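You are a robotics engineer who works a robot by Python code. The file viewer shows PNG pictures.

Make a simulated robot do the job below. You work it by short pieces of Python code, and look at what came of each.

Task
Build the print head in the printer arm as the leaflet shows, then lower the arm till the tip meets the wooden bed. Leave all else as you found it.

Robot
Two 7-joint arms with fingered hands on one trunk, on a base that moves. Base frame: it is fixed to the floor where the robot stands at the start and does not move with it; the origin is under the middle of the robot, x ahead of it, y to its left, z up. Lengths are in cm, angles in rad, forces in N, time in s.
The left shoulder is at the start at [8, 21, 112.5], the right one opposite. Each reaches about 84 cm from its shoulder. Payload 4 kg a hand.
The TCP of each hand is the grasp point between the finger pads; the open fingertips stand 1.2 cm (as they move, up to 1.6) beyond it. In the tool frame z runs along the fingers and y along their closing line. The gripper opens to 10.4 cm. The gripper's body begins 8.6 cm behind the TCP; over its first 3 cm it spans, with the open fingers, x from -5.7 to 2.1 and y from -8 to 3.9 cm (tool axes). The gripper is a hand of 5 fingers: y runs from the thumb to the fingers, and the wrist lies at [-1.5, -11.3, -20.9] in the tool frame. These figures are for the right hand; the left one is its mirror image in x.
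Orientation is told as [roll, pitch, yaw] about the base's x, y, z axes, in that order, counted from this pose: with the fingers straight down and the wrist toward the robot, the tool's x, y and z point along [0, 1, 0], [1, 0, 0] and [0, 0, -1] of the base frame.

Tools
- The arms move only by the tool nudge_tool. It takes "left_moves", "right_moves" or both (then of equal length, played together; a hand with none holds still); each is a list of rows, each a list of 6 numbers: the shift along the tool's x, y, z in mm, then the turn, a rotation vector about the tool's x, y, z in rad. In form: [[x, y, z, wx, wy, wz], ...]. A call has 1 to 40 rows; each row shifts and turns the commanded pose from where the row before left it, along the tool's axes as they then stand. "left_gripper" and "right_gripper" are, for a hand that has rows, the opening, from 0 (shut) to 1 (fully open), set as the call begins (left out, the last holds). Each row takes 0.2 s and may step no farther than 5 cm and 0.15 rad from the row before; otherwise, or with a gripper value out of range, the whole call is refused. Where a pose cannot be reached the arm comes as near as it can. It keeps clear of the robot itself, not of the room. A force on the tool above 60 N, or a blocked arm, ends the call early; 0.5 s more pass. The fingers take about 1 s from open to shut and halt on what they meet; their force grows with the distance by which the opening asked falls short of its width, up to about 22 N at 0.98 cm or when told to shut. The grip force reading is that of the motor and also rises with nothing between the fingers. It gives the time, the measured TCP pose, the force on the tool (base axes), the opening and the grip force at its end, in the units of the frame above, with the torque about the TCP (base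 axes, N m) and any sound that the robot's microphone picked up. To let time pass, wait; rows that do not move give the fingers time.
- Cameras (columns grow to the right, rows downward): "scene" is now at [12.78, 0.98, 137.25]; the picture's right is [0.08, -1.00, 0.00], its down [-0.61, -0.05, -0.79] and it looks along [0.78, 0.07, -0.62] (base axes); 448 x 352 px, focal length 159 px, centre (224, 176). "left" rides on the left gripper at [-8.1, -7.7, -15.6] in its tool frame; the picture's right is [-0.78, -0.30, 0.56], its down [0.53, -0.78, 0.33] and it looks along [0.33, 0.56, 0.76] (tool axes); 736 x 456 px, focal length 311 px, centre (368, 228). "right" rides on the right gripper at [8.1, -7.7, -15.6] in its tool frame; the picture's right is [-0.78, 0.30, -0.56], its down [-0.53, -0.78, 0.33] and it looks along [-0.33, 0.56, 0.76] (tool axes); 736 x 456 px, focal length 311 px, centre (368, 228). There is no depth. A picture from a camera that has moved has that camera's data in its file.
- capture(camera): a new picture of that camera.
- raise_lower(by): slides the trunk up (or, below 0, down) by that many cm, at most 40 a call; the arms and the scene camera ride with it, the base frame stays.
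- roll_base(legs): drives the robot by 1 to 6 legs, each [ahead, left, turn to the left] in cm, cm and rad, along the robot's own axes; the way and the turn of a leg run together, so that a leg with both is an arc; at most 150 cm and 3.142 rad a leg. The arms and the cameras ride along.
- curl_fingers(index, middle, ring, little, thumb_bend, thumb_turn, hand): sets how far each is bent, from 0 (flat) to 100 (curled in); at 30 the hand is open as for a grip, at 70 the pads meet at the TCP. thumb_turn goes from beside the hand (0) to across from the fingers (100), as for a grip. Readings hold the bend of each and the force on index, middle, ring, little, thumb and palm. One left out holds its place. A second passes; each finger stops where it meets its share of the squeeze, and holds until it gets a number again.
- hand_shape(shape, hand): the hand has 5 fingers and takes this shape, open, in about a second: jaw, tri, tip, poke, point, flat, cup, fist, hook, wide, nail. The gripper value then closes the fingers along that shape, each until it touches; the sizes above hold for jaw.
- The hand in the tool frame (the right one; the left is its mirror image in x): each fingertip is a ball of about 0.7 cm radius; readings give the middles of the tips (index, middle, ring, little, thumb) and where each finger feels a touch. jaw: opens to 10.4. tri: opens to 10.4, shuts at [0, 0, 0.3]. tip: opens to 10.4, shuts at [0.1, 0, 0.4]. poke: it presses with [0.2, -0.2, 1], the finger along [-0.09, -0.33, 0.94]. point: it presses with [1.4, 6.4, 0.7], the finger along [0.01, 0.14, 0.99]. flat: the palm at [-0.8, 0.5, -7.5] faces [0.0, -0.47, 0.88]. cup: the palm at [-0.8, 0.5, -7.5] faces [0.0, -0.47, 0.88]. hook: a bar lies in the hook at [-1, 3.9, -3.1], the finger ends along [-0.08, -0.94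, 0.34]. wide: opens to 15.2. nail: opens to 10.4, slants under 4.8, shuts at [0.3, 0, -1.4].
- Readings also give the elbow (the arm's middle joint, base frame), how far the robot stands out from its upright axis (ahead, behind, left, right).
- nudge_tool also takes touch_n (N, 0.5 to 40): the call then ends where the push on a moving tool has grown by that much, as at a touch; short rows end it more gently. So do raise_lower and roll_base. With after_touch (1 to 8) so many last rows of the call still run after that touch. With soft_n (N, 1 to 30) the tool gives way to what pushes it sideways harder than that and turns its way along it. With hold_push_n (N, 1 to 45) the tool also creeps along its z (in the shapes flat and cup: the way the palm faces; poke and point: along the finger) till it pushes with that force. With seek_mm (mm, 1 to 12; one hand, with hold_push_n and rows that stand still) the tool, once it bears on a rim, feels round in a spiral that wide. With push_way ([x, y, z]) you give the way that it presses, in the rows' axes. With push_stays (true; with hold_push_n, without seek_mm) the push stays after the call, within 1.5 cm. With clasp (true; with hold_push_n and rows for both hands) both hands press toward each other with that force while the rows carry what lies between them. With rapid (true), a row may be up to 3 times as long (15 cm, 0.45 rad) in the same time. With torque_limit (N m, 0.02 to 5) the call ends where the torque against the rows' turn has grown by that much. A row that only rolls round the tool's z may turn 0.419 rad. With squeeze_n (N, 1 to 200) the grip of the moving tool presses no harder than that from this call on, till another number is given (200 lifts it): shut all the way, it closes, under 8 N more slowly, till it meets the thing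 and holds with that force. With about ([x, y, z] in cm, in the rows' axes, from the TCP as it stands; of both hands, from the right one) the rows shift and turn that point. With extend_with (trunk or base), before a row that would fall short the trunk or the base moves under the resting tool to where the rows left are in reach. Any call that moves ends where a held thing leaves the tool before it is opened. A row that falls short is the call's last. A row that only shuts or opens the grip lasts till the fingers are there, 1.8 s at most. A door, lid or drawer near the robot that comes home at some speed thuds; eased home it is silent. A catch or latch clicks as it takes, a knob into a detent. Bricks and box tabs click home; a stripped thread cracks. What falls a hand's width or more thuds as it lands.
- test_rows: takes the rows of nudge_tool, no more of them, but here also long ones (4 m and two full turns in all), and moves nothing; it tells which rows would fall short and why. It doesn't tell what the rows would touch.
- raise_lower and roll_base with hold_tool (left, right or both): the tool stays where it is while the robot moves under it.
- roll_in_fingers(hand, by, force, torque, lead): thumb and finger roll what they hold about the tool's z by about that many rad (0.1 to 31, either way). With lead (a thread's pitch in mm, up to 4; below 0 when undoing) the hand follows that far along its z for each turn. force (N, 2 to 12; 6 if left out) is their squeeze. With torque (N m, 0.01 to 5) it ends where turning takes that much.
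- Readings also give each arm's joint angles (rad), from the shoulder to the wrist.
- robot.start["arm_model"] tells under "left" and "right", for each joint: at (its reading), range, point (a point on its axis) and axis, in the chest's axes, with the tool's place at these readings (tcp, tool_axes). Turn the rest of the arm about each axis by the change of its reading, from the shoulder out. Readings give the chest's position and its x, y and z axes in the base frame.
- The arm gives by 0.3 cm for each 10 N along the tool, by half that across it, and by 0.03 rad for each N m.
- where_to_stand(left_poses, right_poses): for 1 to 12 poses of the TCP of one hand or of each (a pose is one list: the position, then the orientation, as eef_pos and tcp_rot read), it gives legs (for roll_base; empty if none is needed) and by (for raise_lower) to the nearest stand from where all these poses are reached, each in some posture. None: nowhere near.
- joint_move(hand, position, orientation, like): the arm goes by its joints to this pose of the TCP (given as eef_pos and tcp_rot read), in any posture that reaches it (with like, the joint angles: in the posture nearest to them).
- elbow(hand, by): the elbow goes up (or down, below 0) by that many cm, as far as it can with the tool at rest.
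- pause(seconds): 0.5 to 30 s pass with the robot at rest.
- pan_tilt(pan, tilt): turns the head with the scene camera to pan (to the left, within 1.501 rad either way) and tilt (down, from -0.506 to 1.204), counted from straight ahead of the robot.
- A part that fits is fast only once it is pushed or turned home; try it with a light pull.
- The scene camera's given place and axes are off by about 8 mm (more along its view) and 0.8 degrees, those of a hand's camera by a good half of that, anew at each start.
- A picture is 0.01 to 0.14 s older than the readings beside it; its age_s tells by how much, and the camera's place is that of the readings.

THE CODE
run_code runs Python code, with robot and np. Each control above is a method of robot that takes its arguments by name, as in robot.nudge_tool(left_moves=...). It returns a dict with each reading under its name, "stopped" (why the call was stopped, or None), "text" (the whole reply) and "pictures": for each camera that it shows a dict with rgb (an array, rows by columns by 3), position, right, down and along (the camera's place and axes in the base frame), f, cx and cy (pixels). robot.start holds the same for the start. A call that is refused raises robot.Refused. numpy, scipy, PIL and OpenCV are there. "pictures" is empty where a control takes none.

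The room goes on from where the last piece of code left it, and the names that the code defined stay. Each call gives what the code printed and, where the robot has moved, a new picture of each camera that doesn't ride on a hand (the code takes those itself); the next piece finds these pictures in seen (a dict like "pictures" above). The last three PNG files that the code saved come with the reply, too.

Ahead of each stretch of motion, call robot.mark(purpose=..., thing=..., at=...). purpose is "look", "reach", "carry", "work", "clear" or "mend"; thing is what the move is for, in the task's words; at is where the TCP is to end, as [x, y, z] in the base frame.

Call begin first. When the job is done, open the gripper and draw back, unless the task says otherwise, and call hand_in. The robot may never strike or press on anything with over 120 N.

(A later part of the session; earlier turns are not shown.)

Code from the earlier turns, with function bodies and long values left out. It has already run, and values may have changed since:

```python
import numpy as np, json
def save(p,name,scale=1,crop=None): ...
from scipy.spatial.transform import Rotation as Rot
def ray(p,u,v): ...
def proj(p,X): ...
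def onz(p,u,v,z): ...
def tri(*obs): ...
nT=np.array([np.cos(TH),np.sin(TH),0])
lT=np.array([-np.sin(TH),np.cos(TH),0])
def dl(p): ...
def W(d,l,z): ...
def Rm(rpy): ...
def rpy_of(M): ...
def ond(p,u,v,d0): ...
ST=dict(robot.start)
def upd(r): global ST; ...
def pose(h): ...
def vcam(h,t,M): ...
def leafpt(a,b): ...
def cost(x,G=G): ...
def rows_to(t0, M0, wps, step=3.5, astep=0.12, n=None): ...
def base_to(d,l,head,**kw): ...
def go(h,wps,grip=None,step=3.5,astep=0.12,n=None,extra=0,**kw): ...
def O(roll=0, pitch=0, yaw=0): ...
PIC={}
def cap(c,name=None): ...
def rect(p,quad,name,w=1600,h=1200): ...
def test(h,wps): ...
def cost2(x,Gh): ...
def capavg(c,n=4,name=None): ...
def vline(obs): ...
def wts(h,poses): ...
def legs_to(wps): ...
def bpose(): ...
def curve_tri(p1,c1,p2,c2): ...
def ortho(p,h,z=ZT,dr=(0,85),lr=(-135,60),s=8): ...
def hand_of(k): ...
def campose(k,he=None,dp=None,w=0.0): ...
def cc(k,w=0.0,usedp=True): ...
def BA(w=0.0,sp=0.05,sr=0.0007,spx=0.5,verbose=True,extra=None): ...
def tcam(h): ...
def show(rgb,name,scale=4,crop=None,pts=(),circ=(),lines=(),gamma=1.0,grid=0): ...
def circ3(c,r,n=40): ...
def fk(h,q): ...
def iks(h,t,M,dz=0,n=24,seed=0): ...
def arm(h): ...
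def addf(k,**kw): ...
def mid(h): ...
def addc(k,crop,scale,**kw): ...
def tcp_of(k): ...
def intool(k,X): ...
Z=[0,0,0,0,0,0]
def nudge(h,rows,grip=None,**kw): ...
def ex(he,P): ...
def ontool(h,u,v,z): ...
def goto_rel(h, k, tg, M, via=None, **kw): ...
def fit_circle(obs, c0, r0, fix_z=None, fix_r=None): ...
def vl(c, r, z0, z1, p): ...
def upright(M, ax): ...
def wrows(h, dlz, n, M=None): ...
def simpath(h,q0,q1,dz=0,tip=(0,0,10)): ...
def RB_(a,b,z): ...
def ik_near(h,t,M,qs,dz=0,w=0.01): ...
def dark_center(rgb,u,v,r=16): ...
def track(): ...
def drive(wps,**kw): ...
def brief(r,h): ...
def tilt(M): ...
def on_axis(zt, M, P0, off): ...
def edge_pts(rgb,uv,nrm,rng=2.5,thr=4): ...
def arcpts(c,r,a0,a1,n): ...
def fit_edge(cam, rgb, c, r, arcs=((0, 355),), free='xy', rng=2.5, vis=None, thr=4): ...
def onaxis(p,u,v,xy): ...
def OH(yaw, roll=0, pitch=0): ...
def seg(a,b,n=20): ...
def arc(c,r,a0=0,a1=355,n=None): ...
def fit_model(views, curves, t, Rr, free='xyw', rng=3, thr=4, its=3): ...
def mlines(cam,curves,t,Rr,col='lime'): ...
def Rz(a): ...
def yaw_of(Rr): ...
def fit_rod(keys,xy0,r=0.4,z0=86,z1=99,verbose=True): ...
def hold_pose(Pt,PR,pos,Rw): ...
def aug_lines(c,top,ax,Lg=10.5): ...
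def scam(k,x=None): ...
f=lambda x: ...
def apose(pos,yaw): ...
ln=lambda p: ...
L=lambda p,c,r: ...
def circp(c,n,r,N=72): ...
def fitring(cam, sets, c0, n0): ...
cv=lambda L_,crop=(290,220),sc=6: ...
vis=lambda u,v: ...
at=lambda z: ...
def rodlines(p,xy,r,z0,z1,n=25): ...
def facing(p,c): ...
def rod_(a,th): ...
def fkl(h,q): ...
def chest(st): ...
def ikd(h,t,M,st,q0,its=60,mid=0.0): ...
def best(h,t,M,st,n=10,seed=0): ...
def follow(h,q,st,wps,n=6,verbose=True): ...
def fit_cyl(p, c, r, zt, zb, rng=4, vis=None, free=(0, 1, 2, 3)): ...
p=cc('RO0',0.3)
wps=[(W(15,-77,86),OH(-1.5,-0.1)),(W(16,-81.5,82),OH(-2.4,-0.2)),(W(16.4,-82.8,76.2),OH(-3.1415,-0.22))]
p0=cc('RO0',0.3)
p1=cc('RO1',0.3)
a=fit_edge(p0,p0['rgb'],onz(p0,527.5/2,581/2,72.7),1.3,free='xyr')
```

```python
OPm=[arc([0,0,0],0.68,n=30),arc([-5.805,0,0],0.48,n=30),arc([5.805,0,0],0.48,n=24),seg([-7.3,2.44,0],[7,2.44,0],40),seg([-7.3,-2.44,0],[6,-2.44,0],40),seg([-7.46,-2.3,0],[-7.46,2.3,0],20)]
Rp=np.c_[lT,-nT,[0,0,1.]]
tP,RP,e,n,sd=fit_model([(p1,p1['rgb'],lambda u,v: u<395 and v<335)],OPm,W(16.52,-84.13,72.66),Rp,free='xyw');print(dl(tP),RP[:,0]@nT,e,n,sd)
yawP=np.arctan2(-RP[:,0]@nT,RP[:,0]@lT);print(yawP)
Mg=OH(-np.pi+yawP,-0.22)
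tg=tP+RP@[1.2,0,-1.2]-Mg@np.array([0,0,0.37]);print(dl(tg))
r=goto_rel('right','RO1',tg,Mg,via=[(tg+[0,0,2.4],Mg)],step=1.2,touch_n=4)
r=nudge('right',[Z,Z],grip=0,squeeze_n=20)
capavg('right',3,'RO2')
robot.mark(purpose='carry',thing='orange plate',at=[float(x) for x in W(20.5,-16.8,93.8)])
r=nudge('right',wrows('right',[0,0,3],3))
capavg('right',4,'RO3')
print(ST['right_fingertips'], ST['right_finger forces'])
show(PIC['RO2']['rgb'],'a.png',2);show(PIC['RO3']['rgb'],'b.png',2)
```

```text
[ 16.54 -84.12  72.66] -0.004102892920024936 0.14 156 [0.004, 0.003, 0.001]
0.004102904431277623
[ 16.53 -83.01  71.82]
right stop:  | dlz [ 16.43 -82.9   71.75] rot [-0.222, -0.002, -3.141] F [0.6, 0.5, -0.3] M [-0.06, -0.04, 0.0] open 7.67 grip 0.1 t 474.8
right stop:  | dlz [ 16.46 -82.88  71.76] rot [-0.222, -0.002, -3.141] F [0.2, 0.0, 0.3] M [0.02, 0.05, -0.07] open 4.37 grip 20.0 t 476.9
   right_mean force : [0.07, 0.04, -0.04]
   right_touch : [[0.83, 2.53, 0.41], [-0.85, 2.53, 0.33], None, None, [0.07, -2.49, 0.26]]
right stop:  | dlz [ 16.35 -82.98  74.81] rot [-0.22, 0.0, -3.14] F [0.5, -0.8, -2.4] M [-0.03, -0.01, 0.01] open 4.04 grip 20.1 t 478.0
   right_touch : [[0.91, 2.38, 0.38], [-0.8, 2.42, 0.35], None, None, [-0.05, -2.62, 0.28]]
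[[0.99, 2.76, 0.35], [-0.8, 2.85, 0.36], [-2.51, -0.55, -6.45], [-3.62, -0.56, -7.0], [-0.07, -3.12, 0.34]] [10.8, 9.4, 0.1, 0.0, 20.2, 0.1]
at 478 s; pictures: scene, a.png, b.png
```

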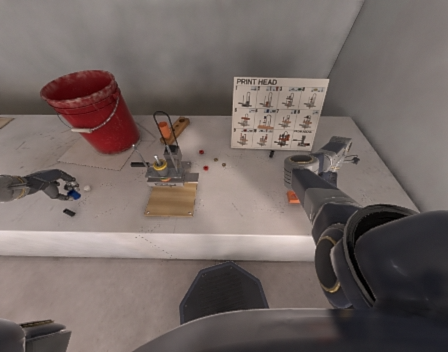

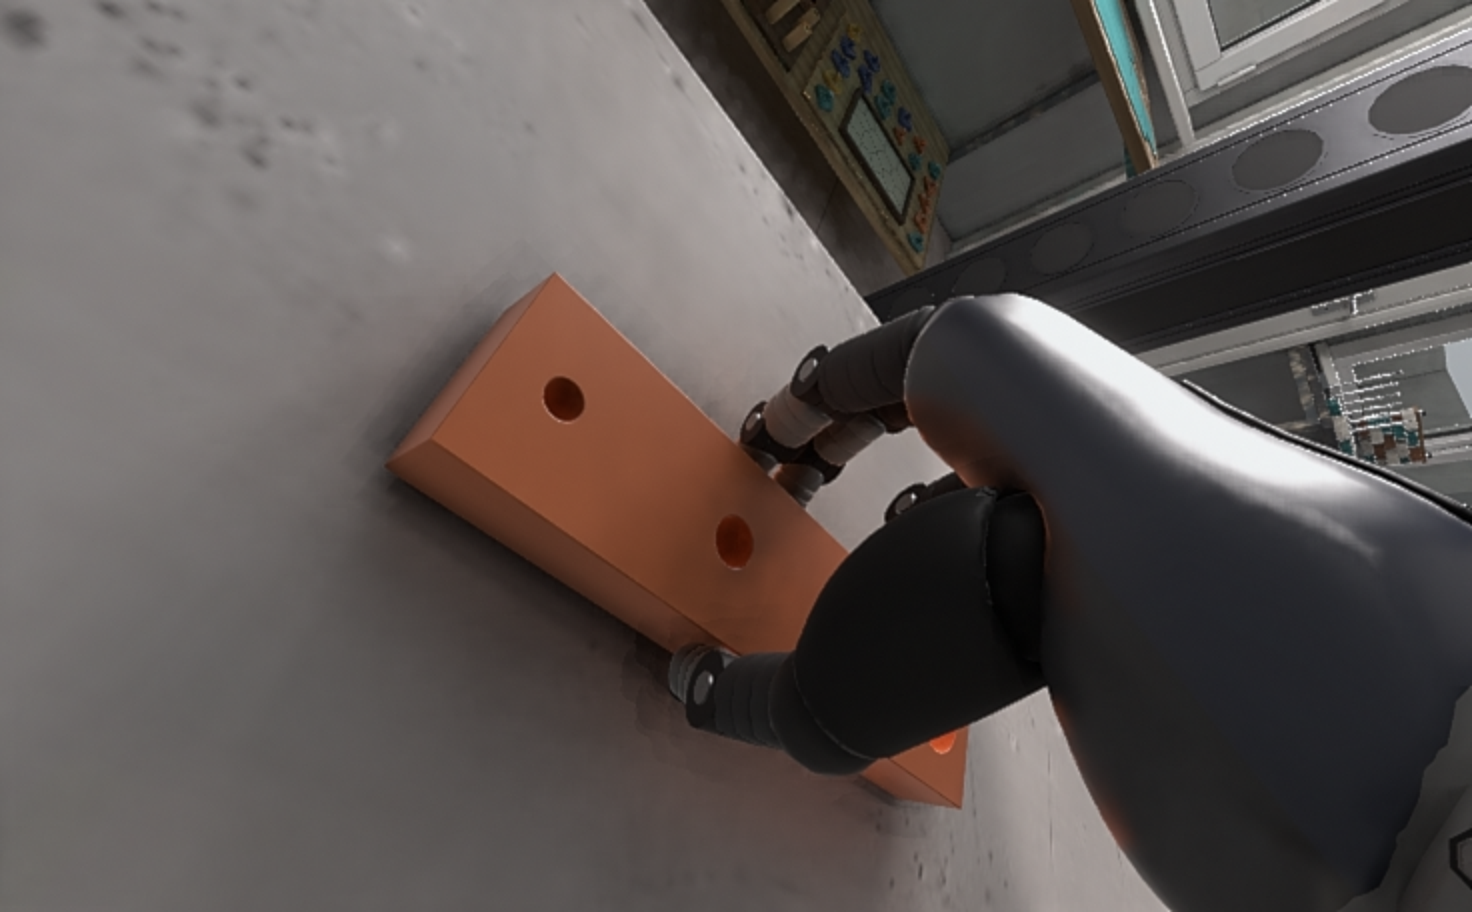

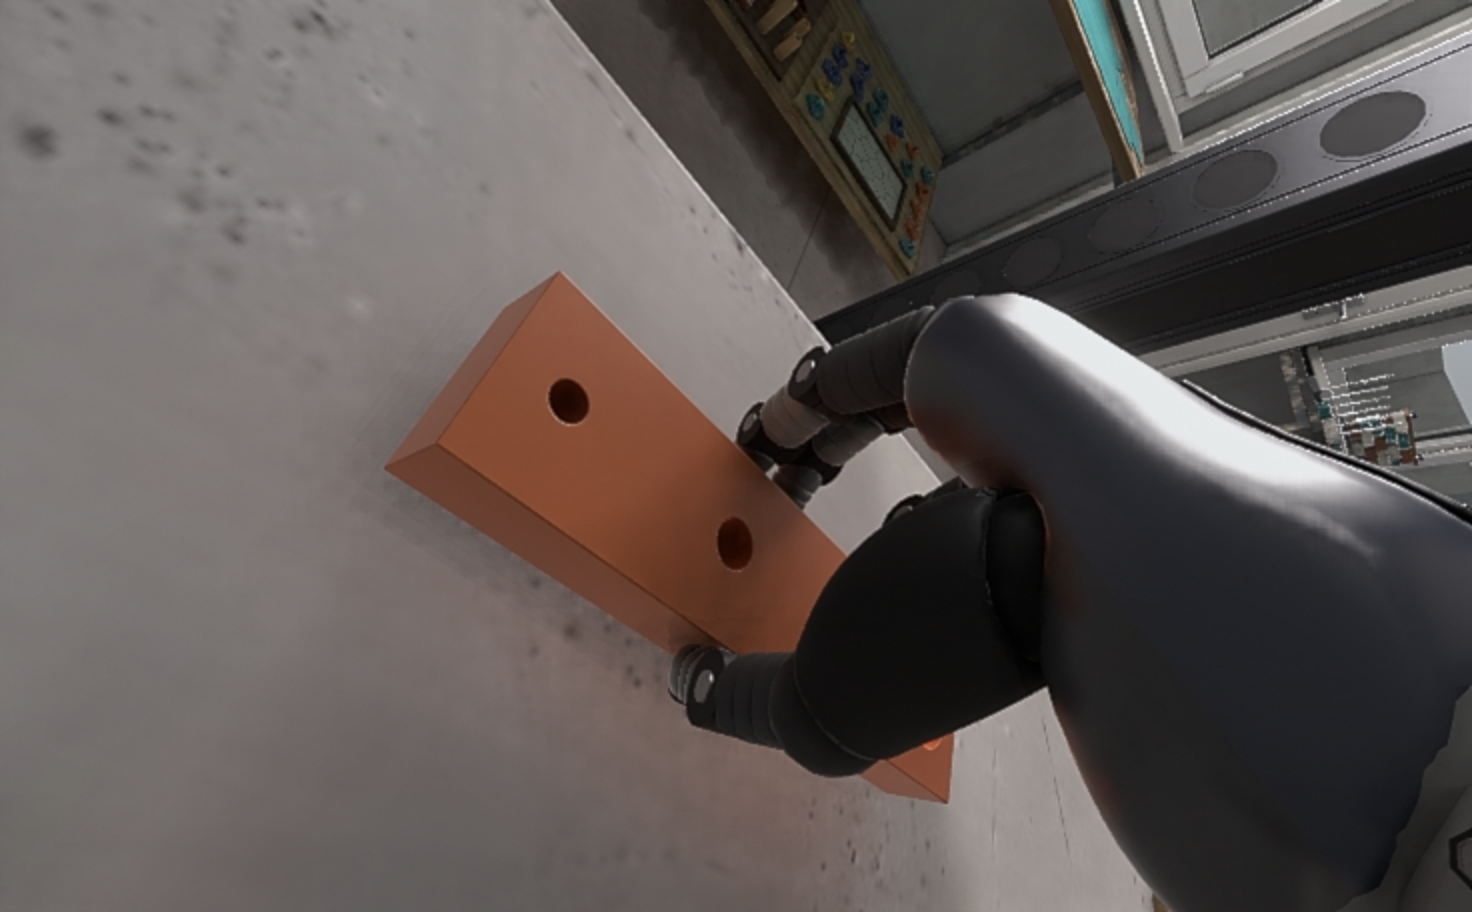

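```python
tcR=tcam('right')
t2,M2=tcp_of('RO2')
Pt0=M2.T@(tP-t2);PR0=M2.T@RP
# model y = -d at the pick; the thumb's side is y<0
OPf=[arc([0,0,0],0.68,n=30),arc([-5.805,0,0],0.48,n=30),seg([-7.3,2.44,0],[3,2.44,0],40),seg([-7.3,-2.44,0],[0.5,-2.44,0],30),seg([-7.46,-2.3,0],[-7.46,2.3,0],20),
     seg([-7.3,-2.44,-2.54],[-0.5,-2.44,-2.54],25),seg([-7.46,-2.3,-2.54],[-7.46,2.3,-2.54],20),seg([-7.46,-2.44,-2.4],[-7.46,-2.44,-0.15],8),
     seg([13.55,-2.3,0],[13.55,0.2,0],12),seg([13.55,-2.44,-2.3],[13.55,-2.44,-0.2],10),seg([11.5,-2.44,-2.54],[13.4,-2.44,-2.54],6)]
def fitP(k,Pt,PR,rng=4):
    res=fit_model([(tcR,PIC[k]['rgb'],None)],OPf,Pt,PR,free='xyzuvw',rng=rng,its=4);return res
res2=fitP('RO2',Pt0,PR0);print(res2[0],Rot.from_matrix(res2[1]@PR0.T).as_rotvec(),res2[2:],Pt0)
PRg=Rot.from_rotvec([0,0.04,0]).as_matrix()@res2[1]
res3=fitP('RO3',res2[0],PRg,rng=5);print(res3[0],Rot.from_matrix(res3[1]@PR0.T).as_rotvec(),res3[2:])
Pt,PR=res3[:2]
ml=lambda cam,cv_,t_,R_:[[tuple(q) for q in proj(cam,c_[0]@R_.T+t_)] for c_ in cv_]
show(PIC['RO3']['rgb'],'a.png',4,crop=(180,120,490,420),lines=ml(tcR,OPf,Pt,PR))
show(PIC['RO2']['rgb'],'b.png',4,crop=(180,120,490,420),lines=ml(tcR,OPf,*res2[:2]))
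```

```text
[ 1.   -0.06 -1.25] [ 0.01 -0.   -0.  ] (0.23, 210, [0.004, 0.005, 0.008, 0.001, 0.001, 0.001]) [ 1.05 -0.02 -1.18]
[ 0.96 -0.11 -1.26] [ 0.01  0.04 -0.01] (0.14, 215, [0.003, 0.005, 0.008, 0.001, 0.001, 0.001])
at 478 s; pictures: a.png, b.png
```

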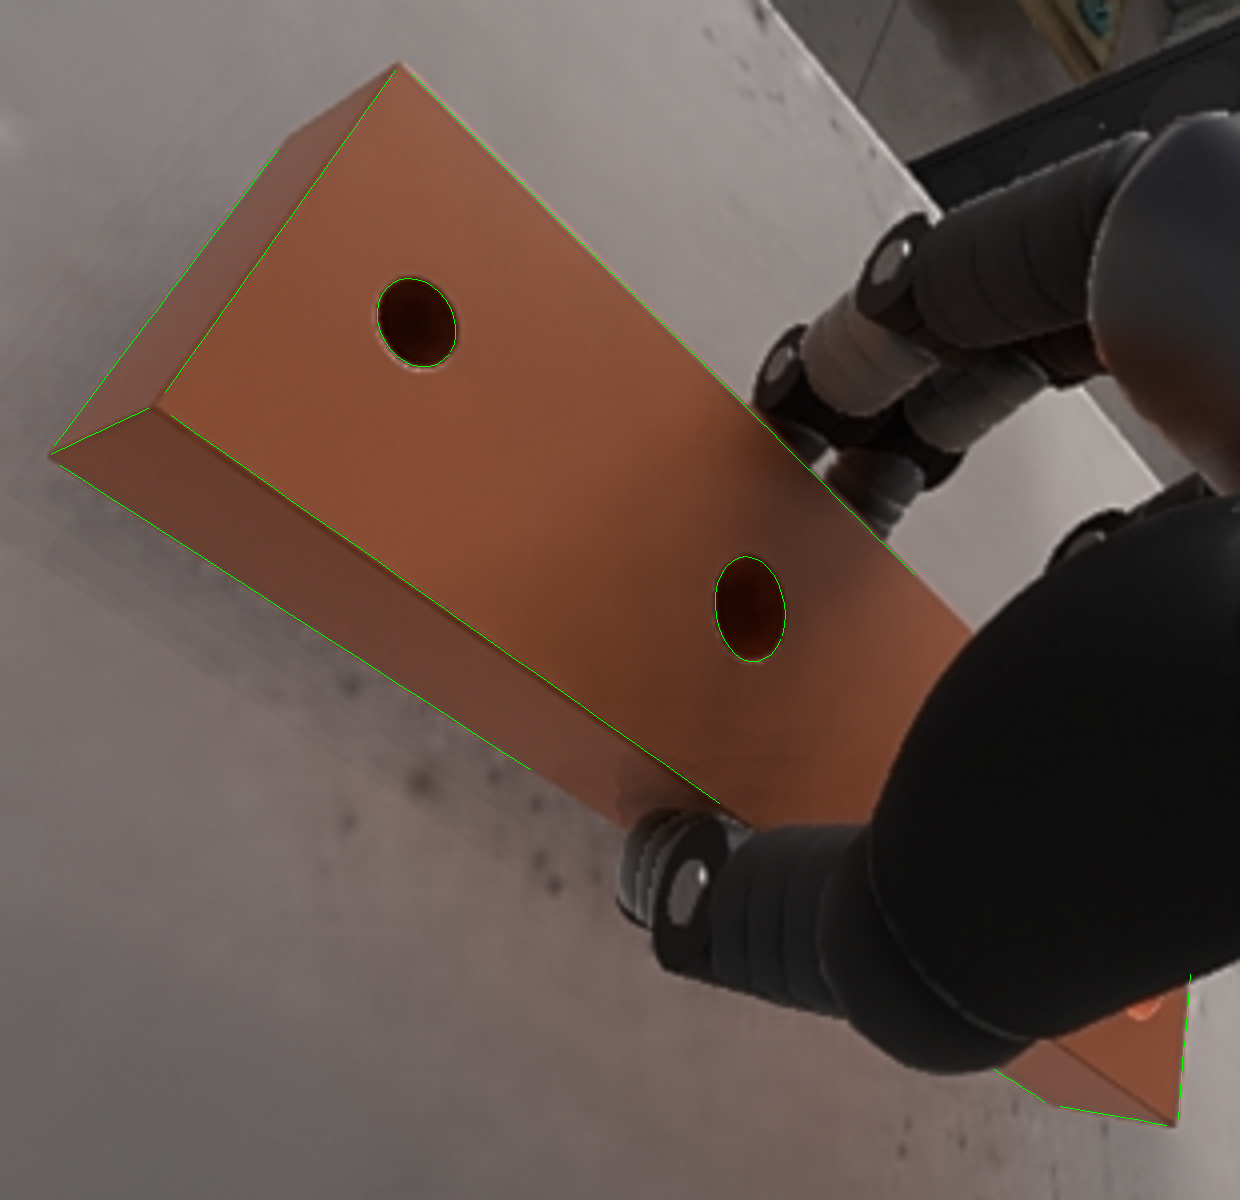

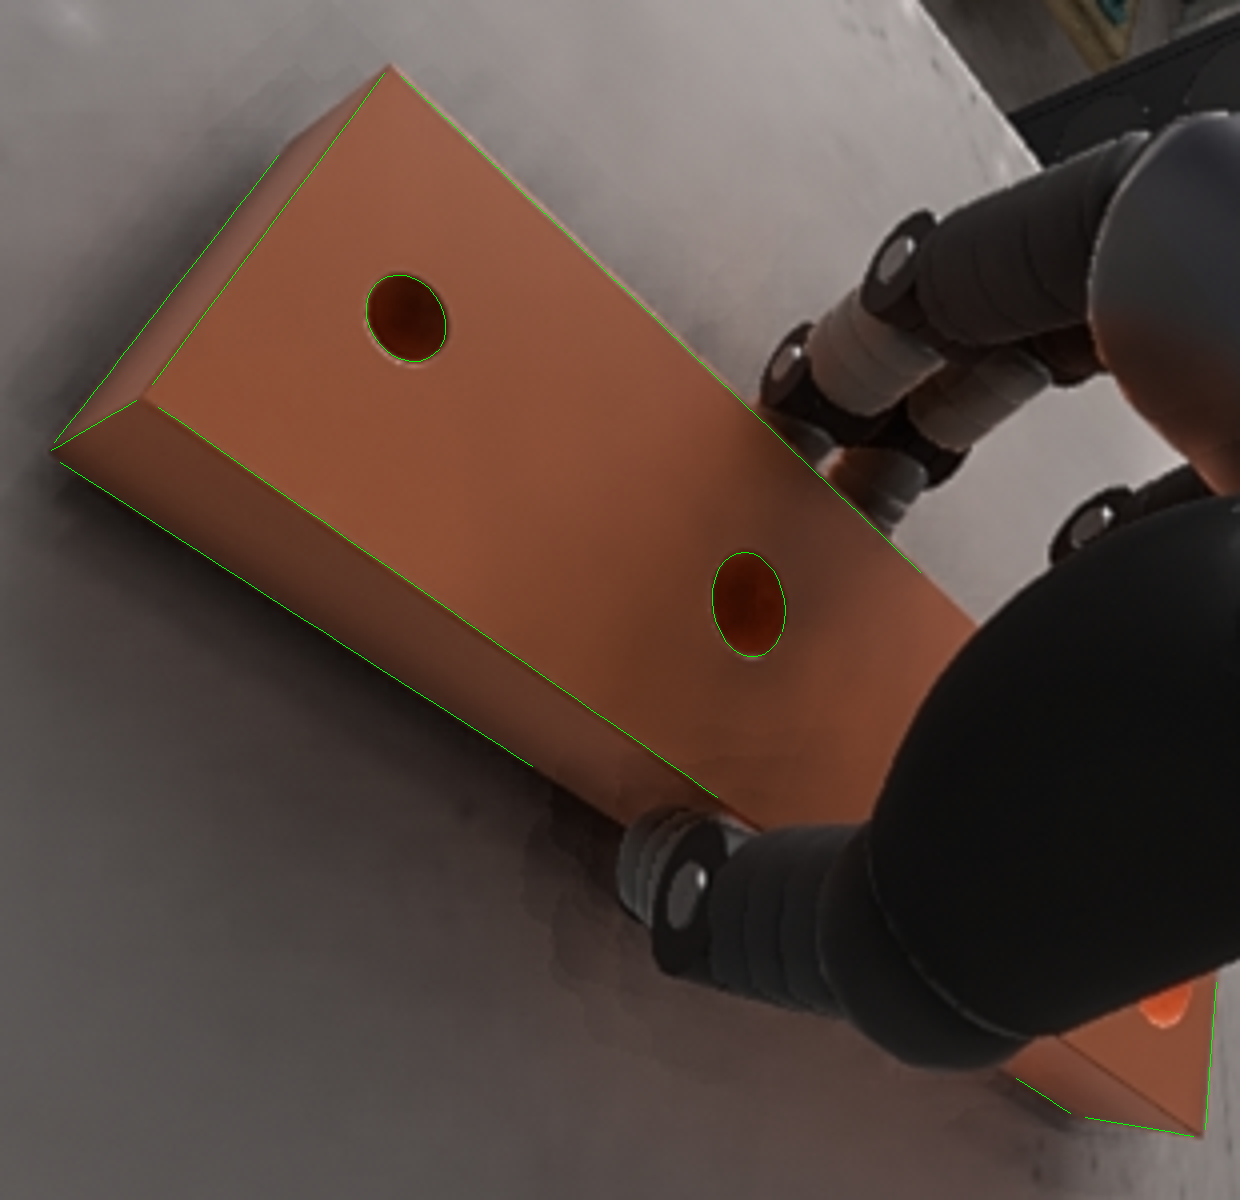

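```python
CENp=W(20.52,-15.625,0);Rw=np.c_[-lT,nT,[0,0,1.]]
def ppose(z,off=np.zeros(3),Rw=Rw): return hold_pose(Pt,PR,CENp+off+[0,0,z],Rw)
tH,MH=ppose(105.5);print(dl(tH),Rot.from_matrix(OH(0).T@MH).as_rotvec())
Mh=lambda y:Rot.from_euler('z',y).as_matrix()@MH
wps=[(W(16.4,-80,82),Mh(-2.95)),(W(16,-70,92),Mh(-2.2)),(W(16,-55,101.5),Mh(-1.1)),(W(18.5,-36,106),Mh(-0.1)),(tH+[0,0,1.0]-3*lT,MH),(tH,MH)]
print(len(rows_to(*pose('right'),wps,3.5,0.125)))
r=test('right',wps+[ppose(94.6)])
```

```text
[ 20.62 -16.88 104.54] [-0.01 -0.26  0.02]
32
every row is in reach
right fingertips at the last pose, as now bent (base frame): [[72.8, 10.1, 93.0], [73.4, 8.5, 93.5], [70.0, 7.4, 100.5], [70.3, 6.4, 101.3], [67.5, 7.2, 93.3]]
at 478 s; pictures: scene
```

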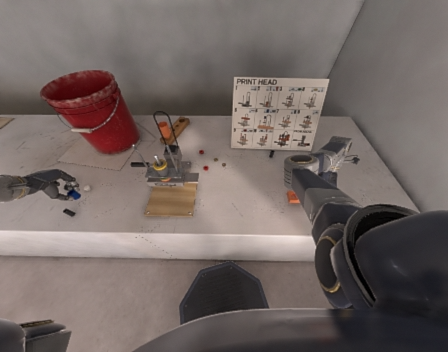

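```python
r=go('right',wps,step=3.5,astep=0.125,extra=1)
print(ST['right_joint angles'],dl(ST['right_elbow']))
capavg('right',4,'RO4');p=cc('RO4',0.3)
res=fitP('RO4',Pt,PR,rng=4);print(res[0],Rot.from_matrix(res[1]@PR.T).as_rotvec(),res[2:]);Pt,PR=res[:2]
rL=W(20.52,-9.82,0);rR=W(20.52,-21.43,0)
show(p['rgb'],'a.png',2,lines=ml(tcR,OPf,Pt,PR)+[[tuple(q) for q in proj(p,c_[0])] for rr_ in (rL,rR) for c_ in rodlines(p,rr_,0.4,87,101.9)])
show(p['rgb'],'b.png',2)
```

```text
right stop:  | dlz [ 20.44 -16.79 104.13] rot [-0.26, -0.013, -0.015] F [-0.1, -0.2, -1.4] M [0.07, 0.0, 0.01] open 4.07 grip 19.7 t 485.7
   right_touch : [[0.97, 2.43, 0.5], [-0.75, 2.41, 0.29], None, None, [-0.02, -2.58, 0.34]]
[-1.152, 1.59, 1.199, 0.752, -1.899, -1.452, 0.583] [-14.51 -30.17 116.24]
[ 0.92 -0.15 -1.35] [-0.01  0.02  0.01] (0.15, 201, [0.005, 0.005, 0.009, 0.002, 0.001, 0.001])
at 486 s; pictures: scene, a.png, b.png
```

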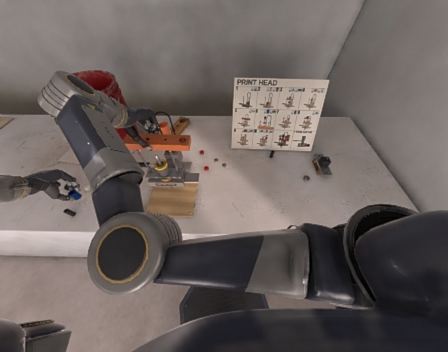

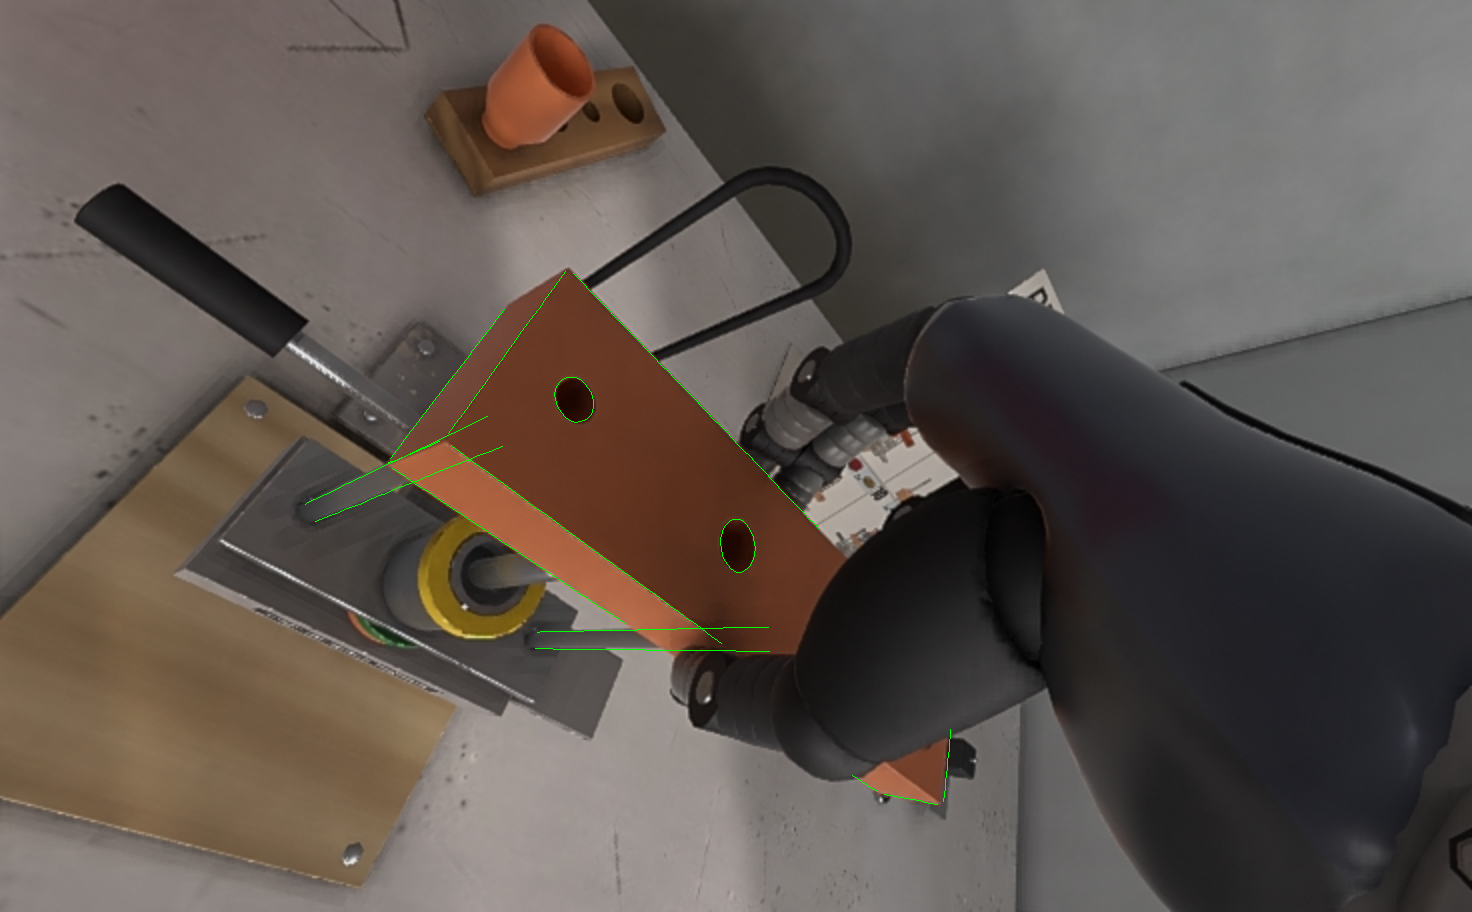

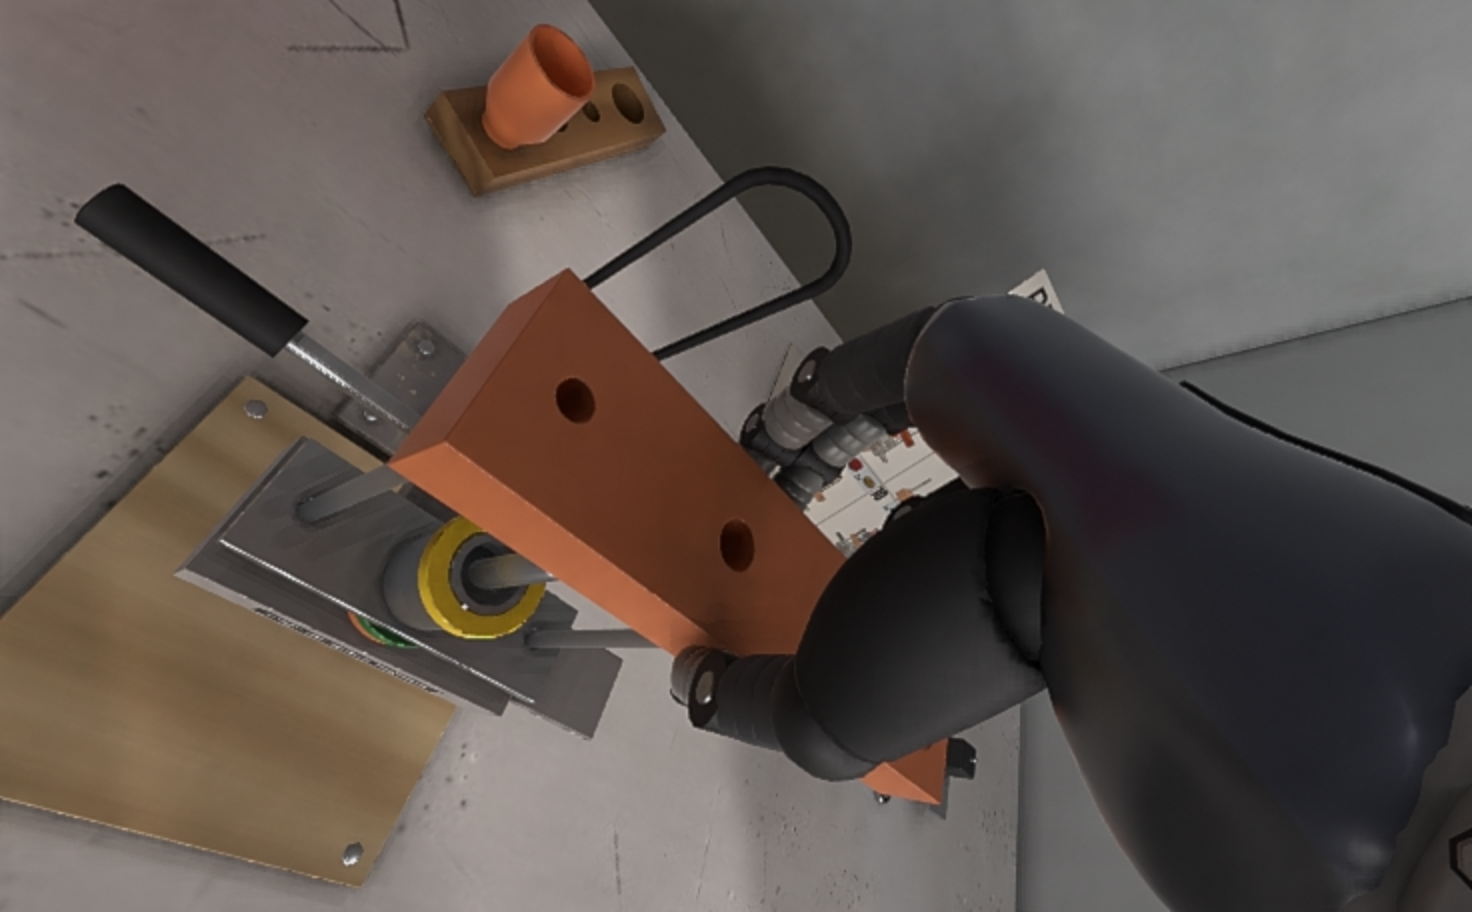

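```python
Bc=W(20.5,-15.63,0);a0=facing(p,Bc)
pc=rodlines(p,rL,0.4,87.5,94.5,30)+rodlines(p,rR,0.4,87.5,94.5,30)
pc2=[arc(Bc+[0,0,92.1],2.46,a0-130,a0+60,25),arc(Bc+[0,0,92.1],1.27,a0-120,a0+60,20),arc(Bc+[0,0,86.7],2.08,a0-70,a0+70,20)]
def above_plate(u,v): return (v-230)>(u-196)*0.675+3
for cv_,fr in ((pc,'xy'),(pc+pc2,'xy'),(pc+pc2,'xyz')):
    res=fit_model([(p,p['rgb'],above_plate)],cv_,np.zeros(3),np.eye(3),free=fr,rng=2.5);print(fr,dl(res[0])-dl(np.zeros(3)),res[2:])
off=res[0]
show(p['rgb'],'a.png',6,crop=(130,210,340,350),gamma=0.7,lines=ml(p,pc+pc2,off,np.eye(3)))
t,M=tcp_of('RO4')
for x in (-5.805,0,5.805): print(x,dl(t+M@(Pt+PR@[x,0,-2.54])))
print(Rot.from_matrix(Rw.T@M@PR).as_rotvec().round(4).tolist())
```

```text
xy [0.03 0.05 0.  ] (0.13, 117, [0.01, 0.005])
xy [0.07 0.02 0.  ] (0.24, 165, [0.007, 0.004])
xyz [0.04 0.04 0.15] (0.13, 167, [0.01, 0.004, 0.032])
-5.805 [ 20.43  -9.77 102.83]
0 [ 20.4  -15.57 102.7 ]
5.805 [ 20.37 -21.38 102.58]
[0.0122, 0.0221, -0.0049]
at 486 s; pictures: a.png
```

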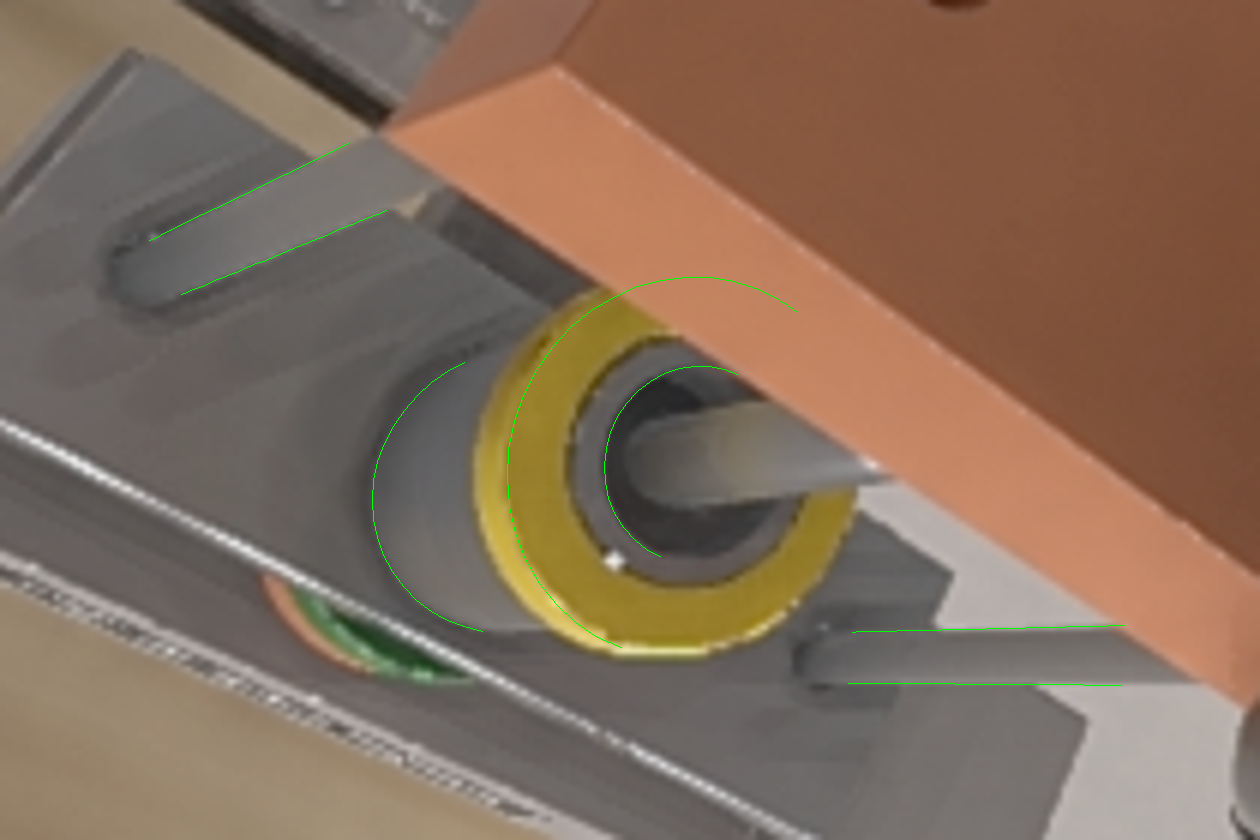

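```python
off=0.0*nT+0.03*lT+np.array([0,0,0.15])
wp=[ppose(104.95,off),ppose(102.6,off)]
rows=rows_to(t,M,wp[:1],0.5,0.05)+rows_to(*wp[0],wp[1:],0.35,0.05)+rows_to(*wp[1],[ppose(94.2,off)],0.5,0.05)
print(len(rows))
r=nudge('right',rows,touch_n=5)
capavg('right',4,'RO5');p=cc('RO5',0.3);t,M=tcp_of('RO5')
res=fitP('RO5',Pt,PR,rng=4);print(res[0],Rot.from_matrix(res[1]@PR.T).as_rotvec(),res[2:]);print(dl(t+M@res[0]))
show(p['rgb'],'b.png',2)
```

```text
25
right stop: stopped in row 12 (right hand): the force on the tool changed by as mu | dlz [ 20.79 -16.77 101.24] rot [-0.284, -0.002, -0.005] F [-1.8, 1.2, -0.7] M [0.03, 0.07, 0.0] open 4.11 grip 20.6 t 488.6
   right_touch : [[0.87, 2.26, 0.37], [-0.84, 2.36, 0.26], None, None, [-0.06, -2.68, 0.32]]
[ 0.95 -0.25 -1.36] [-0.    0.    0.01] (0.14, 223, [0.004, 0.004, 0.007, 0.001, 0.001, 0.001])
[ 20.51 -15.59 102.26]
at 489 s; pictures: scene, b.png
```

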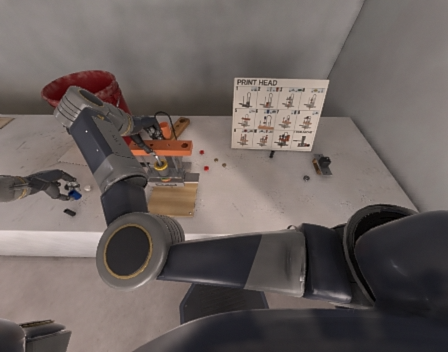

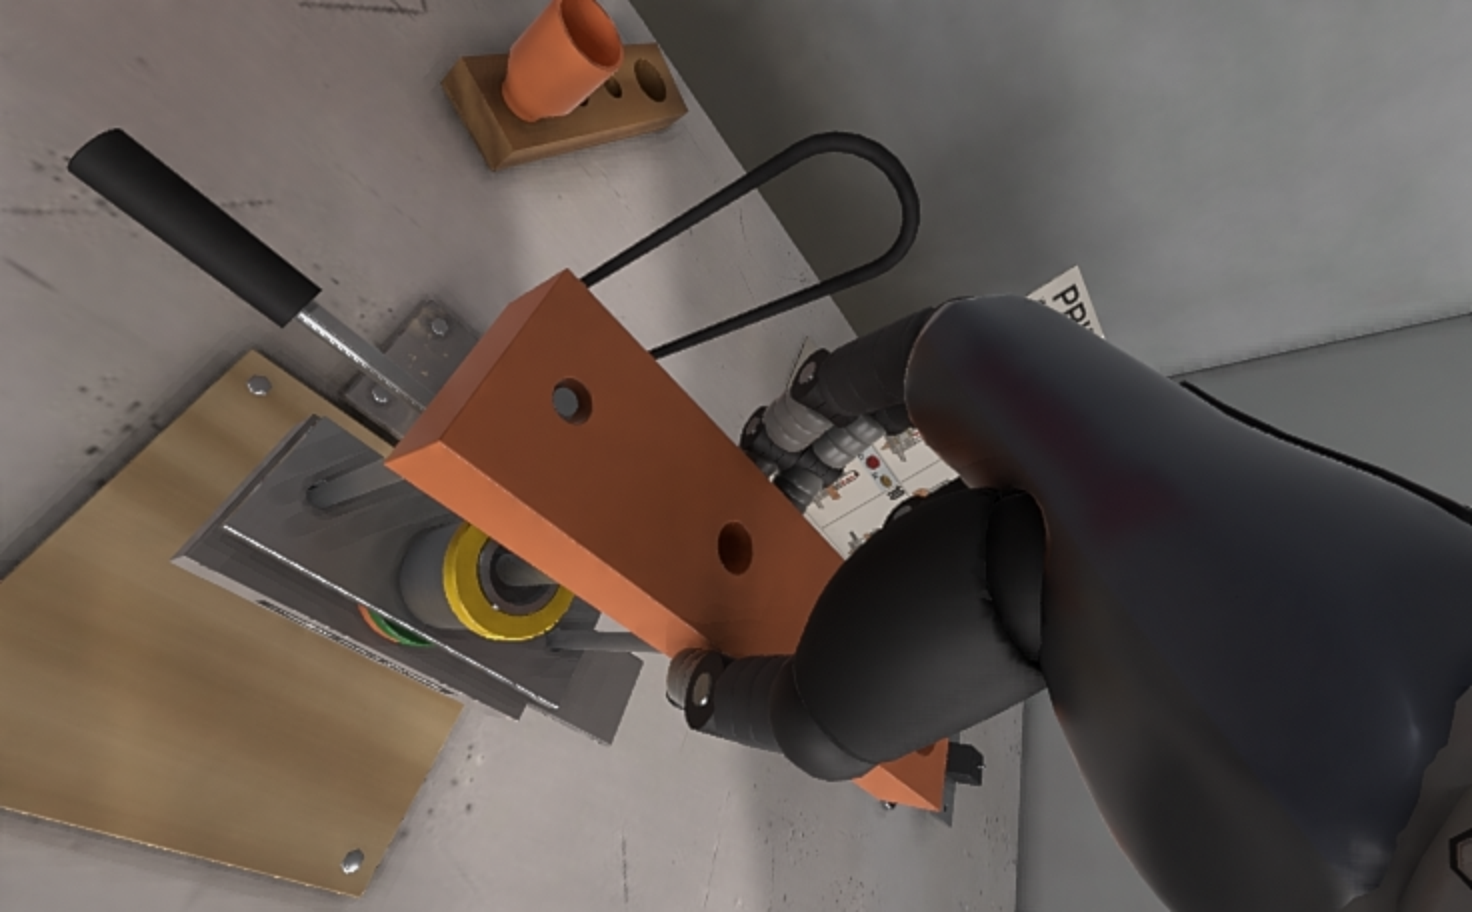

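```python
r=nudge('right',wrows('right',[-0.12,0.06,0.0],1)+wrows('right',[0,0,-1.2],4)+wrows('right',[0,0,-7.0],14),touch_n=8)
capavg('right',4,'RO6');p=cc('RO6',0.3);t,M=tcp_of('RO6')
res=fitP('RO6',*res[:2],rng=4);print(res[0],Rot.from_matrix(res[1]@PR.T).as_rotvec(),res[2:]);print(dl(t+M@res[0]),Rot.from_matrix(Rw.T@M@res[1]).as_rotvec().round(3).tolist())
show(p['rgb'],'b.png',2)
```

```text
right stop: stopped in row 4 (right hand): the force on the tool changed by as muc | dlz [ 20.69 -16.98 101.24] rot [-0.284, -0.004, -0.005] F [-1.0, 1.2, -2.4] M [0.06, 0.02, 0.03] open 4.15 grip 19.9 t 489.9
   right_touch : [[0.87, 2.31, 0.45], [-0.82, 2.28, 0.4], None, None, [0.09, -2.67, 0.29]]
[ 0.96 -0.22 -1.4 ] [-0.01  0.01  0.02] (0.14, 217, [0.004, 0.004, 0.008, 0.001, 0.001, 0.0])
[ 20.48 -15.65 102.2 ] [0.013, 0.011, -0.011]
at 490 s; pictures: scene, b.png
```

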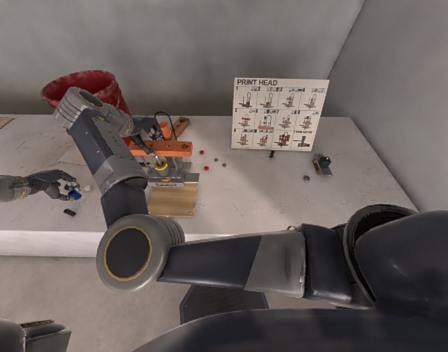

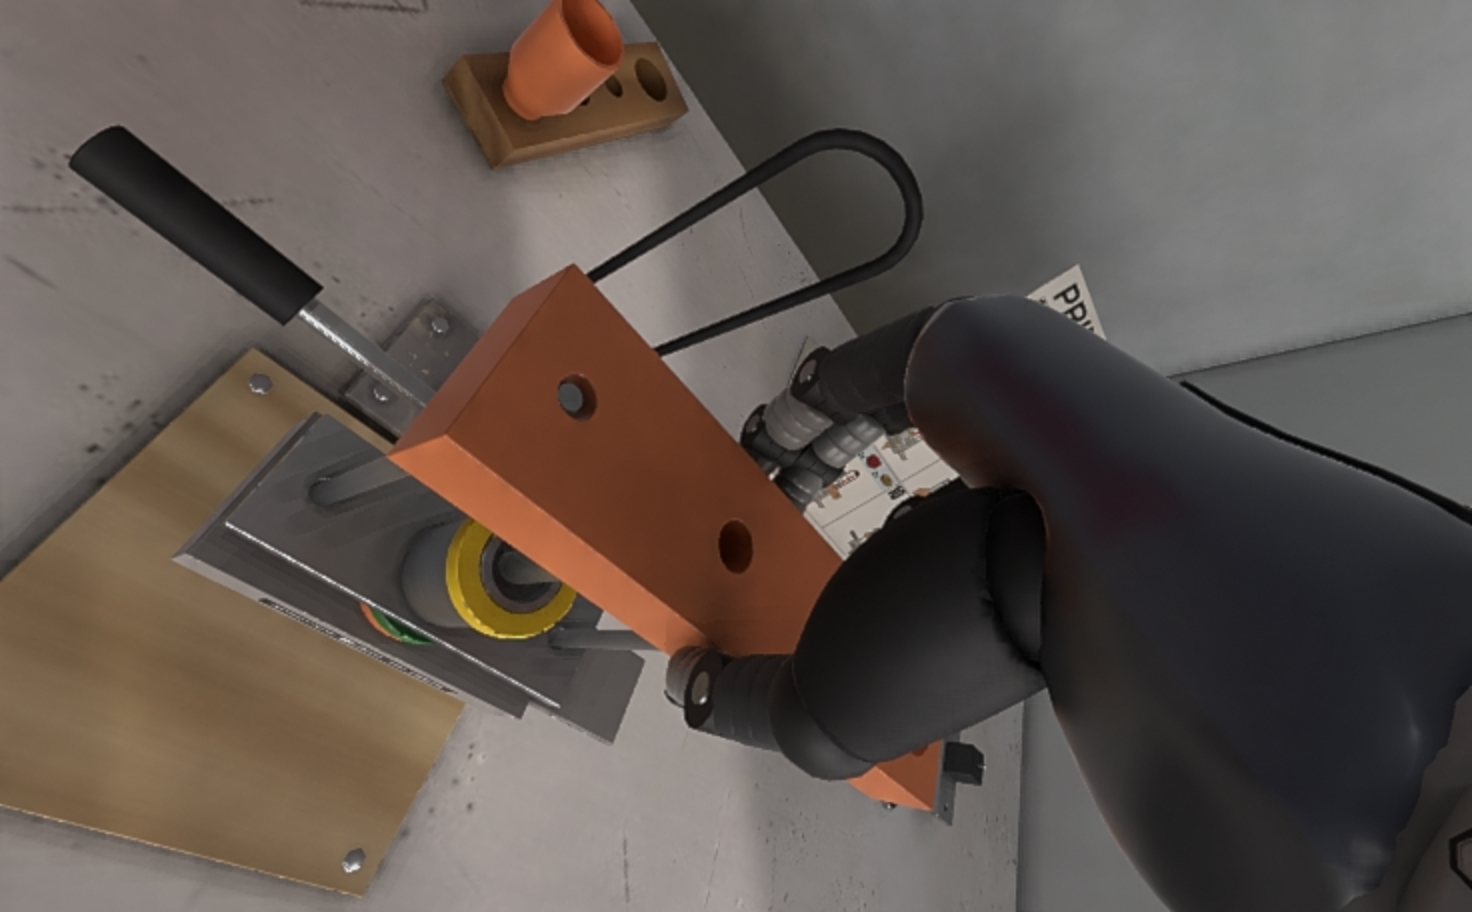

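```python
Pt,PR=res[:2]
show(p['rgb'],'a.png',24,crop=(268,180,308,218),gamma=0.7)
q=cc('LY14',0.3)
show(q['rgb'],'b.png',14,crop=(310,145,410,225),gamma=0.8)
for k,PP in (('RO5',fitP('RO5',Pt,PR)[:2]),('RO6',(Pt,PR))):
    pp=cc(k,0.3);t,M=tcp_of(k)
    pc=rodlines(pp,rL,0.4,87.5,94.5,30)+rodlines(pp,rR,0.4,87.5,94.5,30)
    ap=lambda u,v:(v-230)>(u-196)*0.675+4
    a0=facing(pp,Bc);pc2=[arc(Bc+[0,0,92.1],1.27,a0-120,a0+60,20),arc(Bc+[0,0,86.7],2.08,a0-70,a0+70,20)]
    rs=fit_model([(pp,pp['rgb'],ap)],pc+pc2,np.zeros(3),np.eye(3),free='xyz',rng=2.5);print(k,dl(rs[0])-dl(np.zeros(3)),rs[2:])
    for x,rr_ in ((-5.805,rL),(5.805,rR)): print('  hole bottom - rod',(dl(t+M@(PP[0]+PP[1]@[x,0,-2.54]))-dl(rr_+rs[0])).round(3).tolist())
```

```text
RO5 [-0.08  0.11  0.11] (0.25, 126, [0.011, 0.005, 0.032])
  hole bottom - rod [0.099, -0.069, 99.608]
  hole bottom - rod [0.072, -0.069, 99.613]
RO6 [-0.04  0.03  0.14] (0.13, 119, [0.012, 0.005, 0.035])
  hole bottom - rod [0.09, -0.022, 99.585]
  hole bottom - rod [-0.033, -0.021, 99.461]
at 490 s; pictures: a.png, b.png
```

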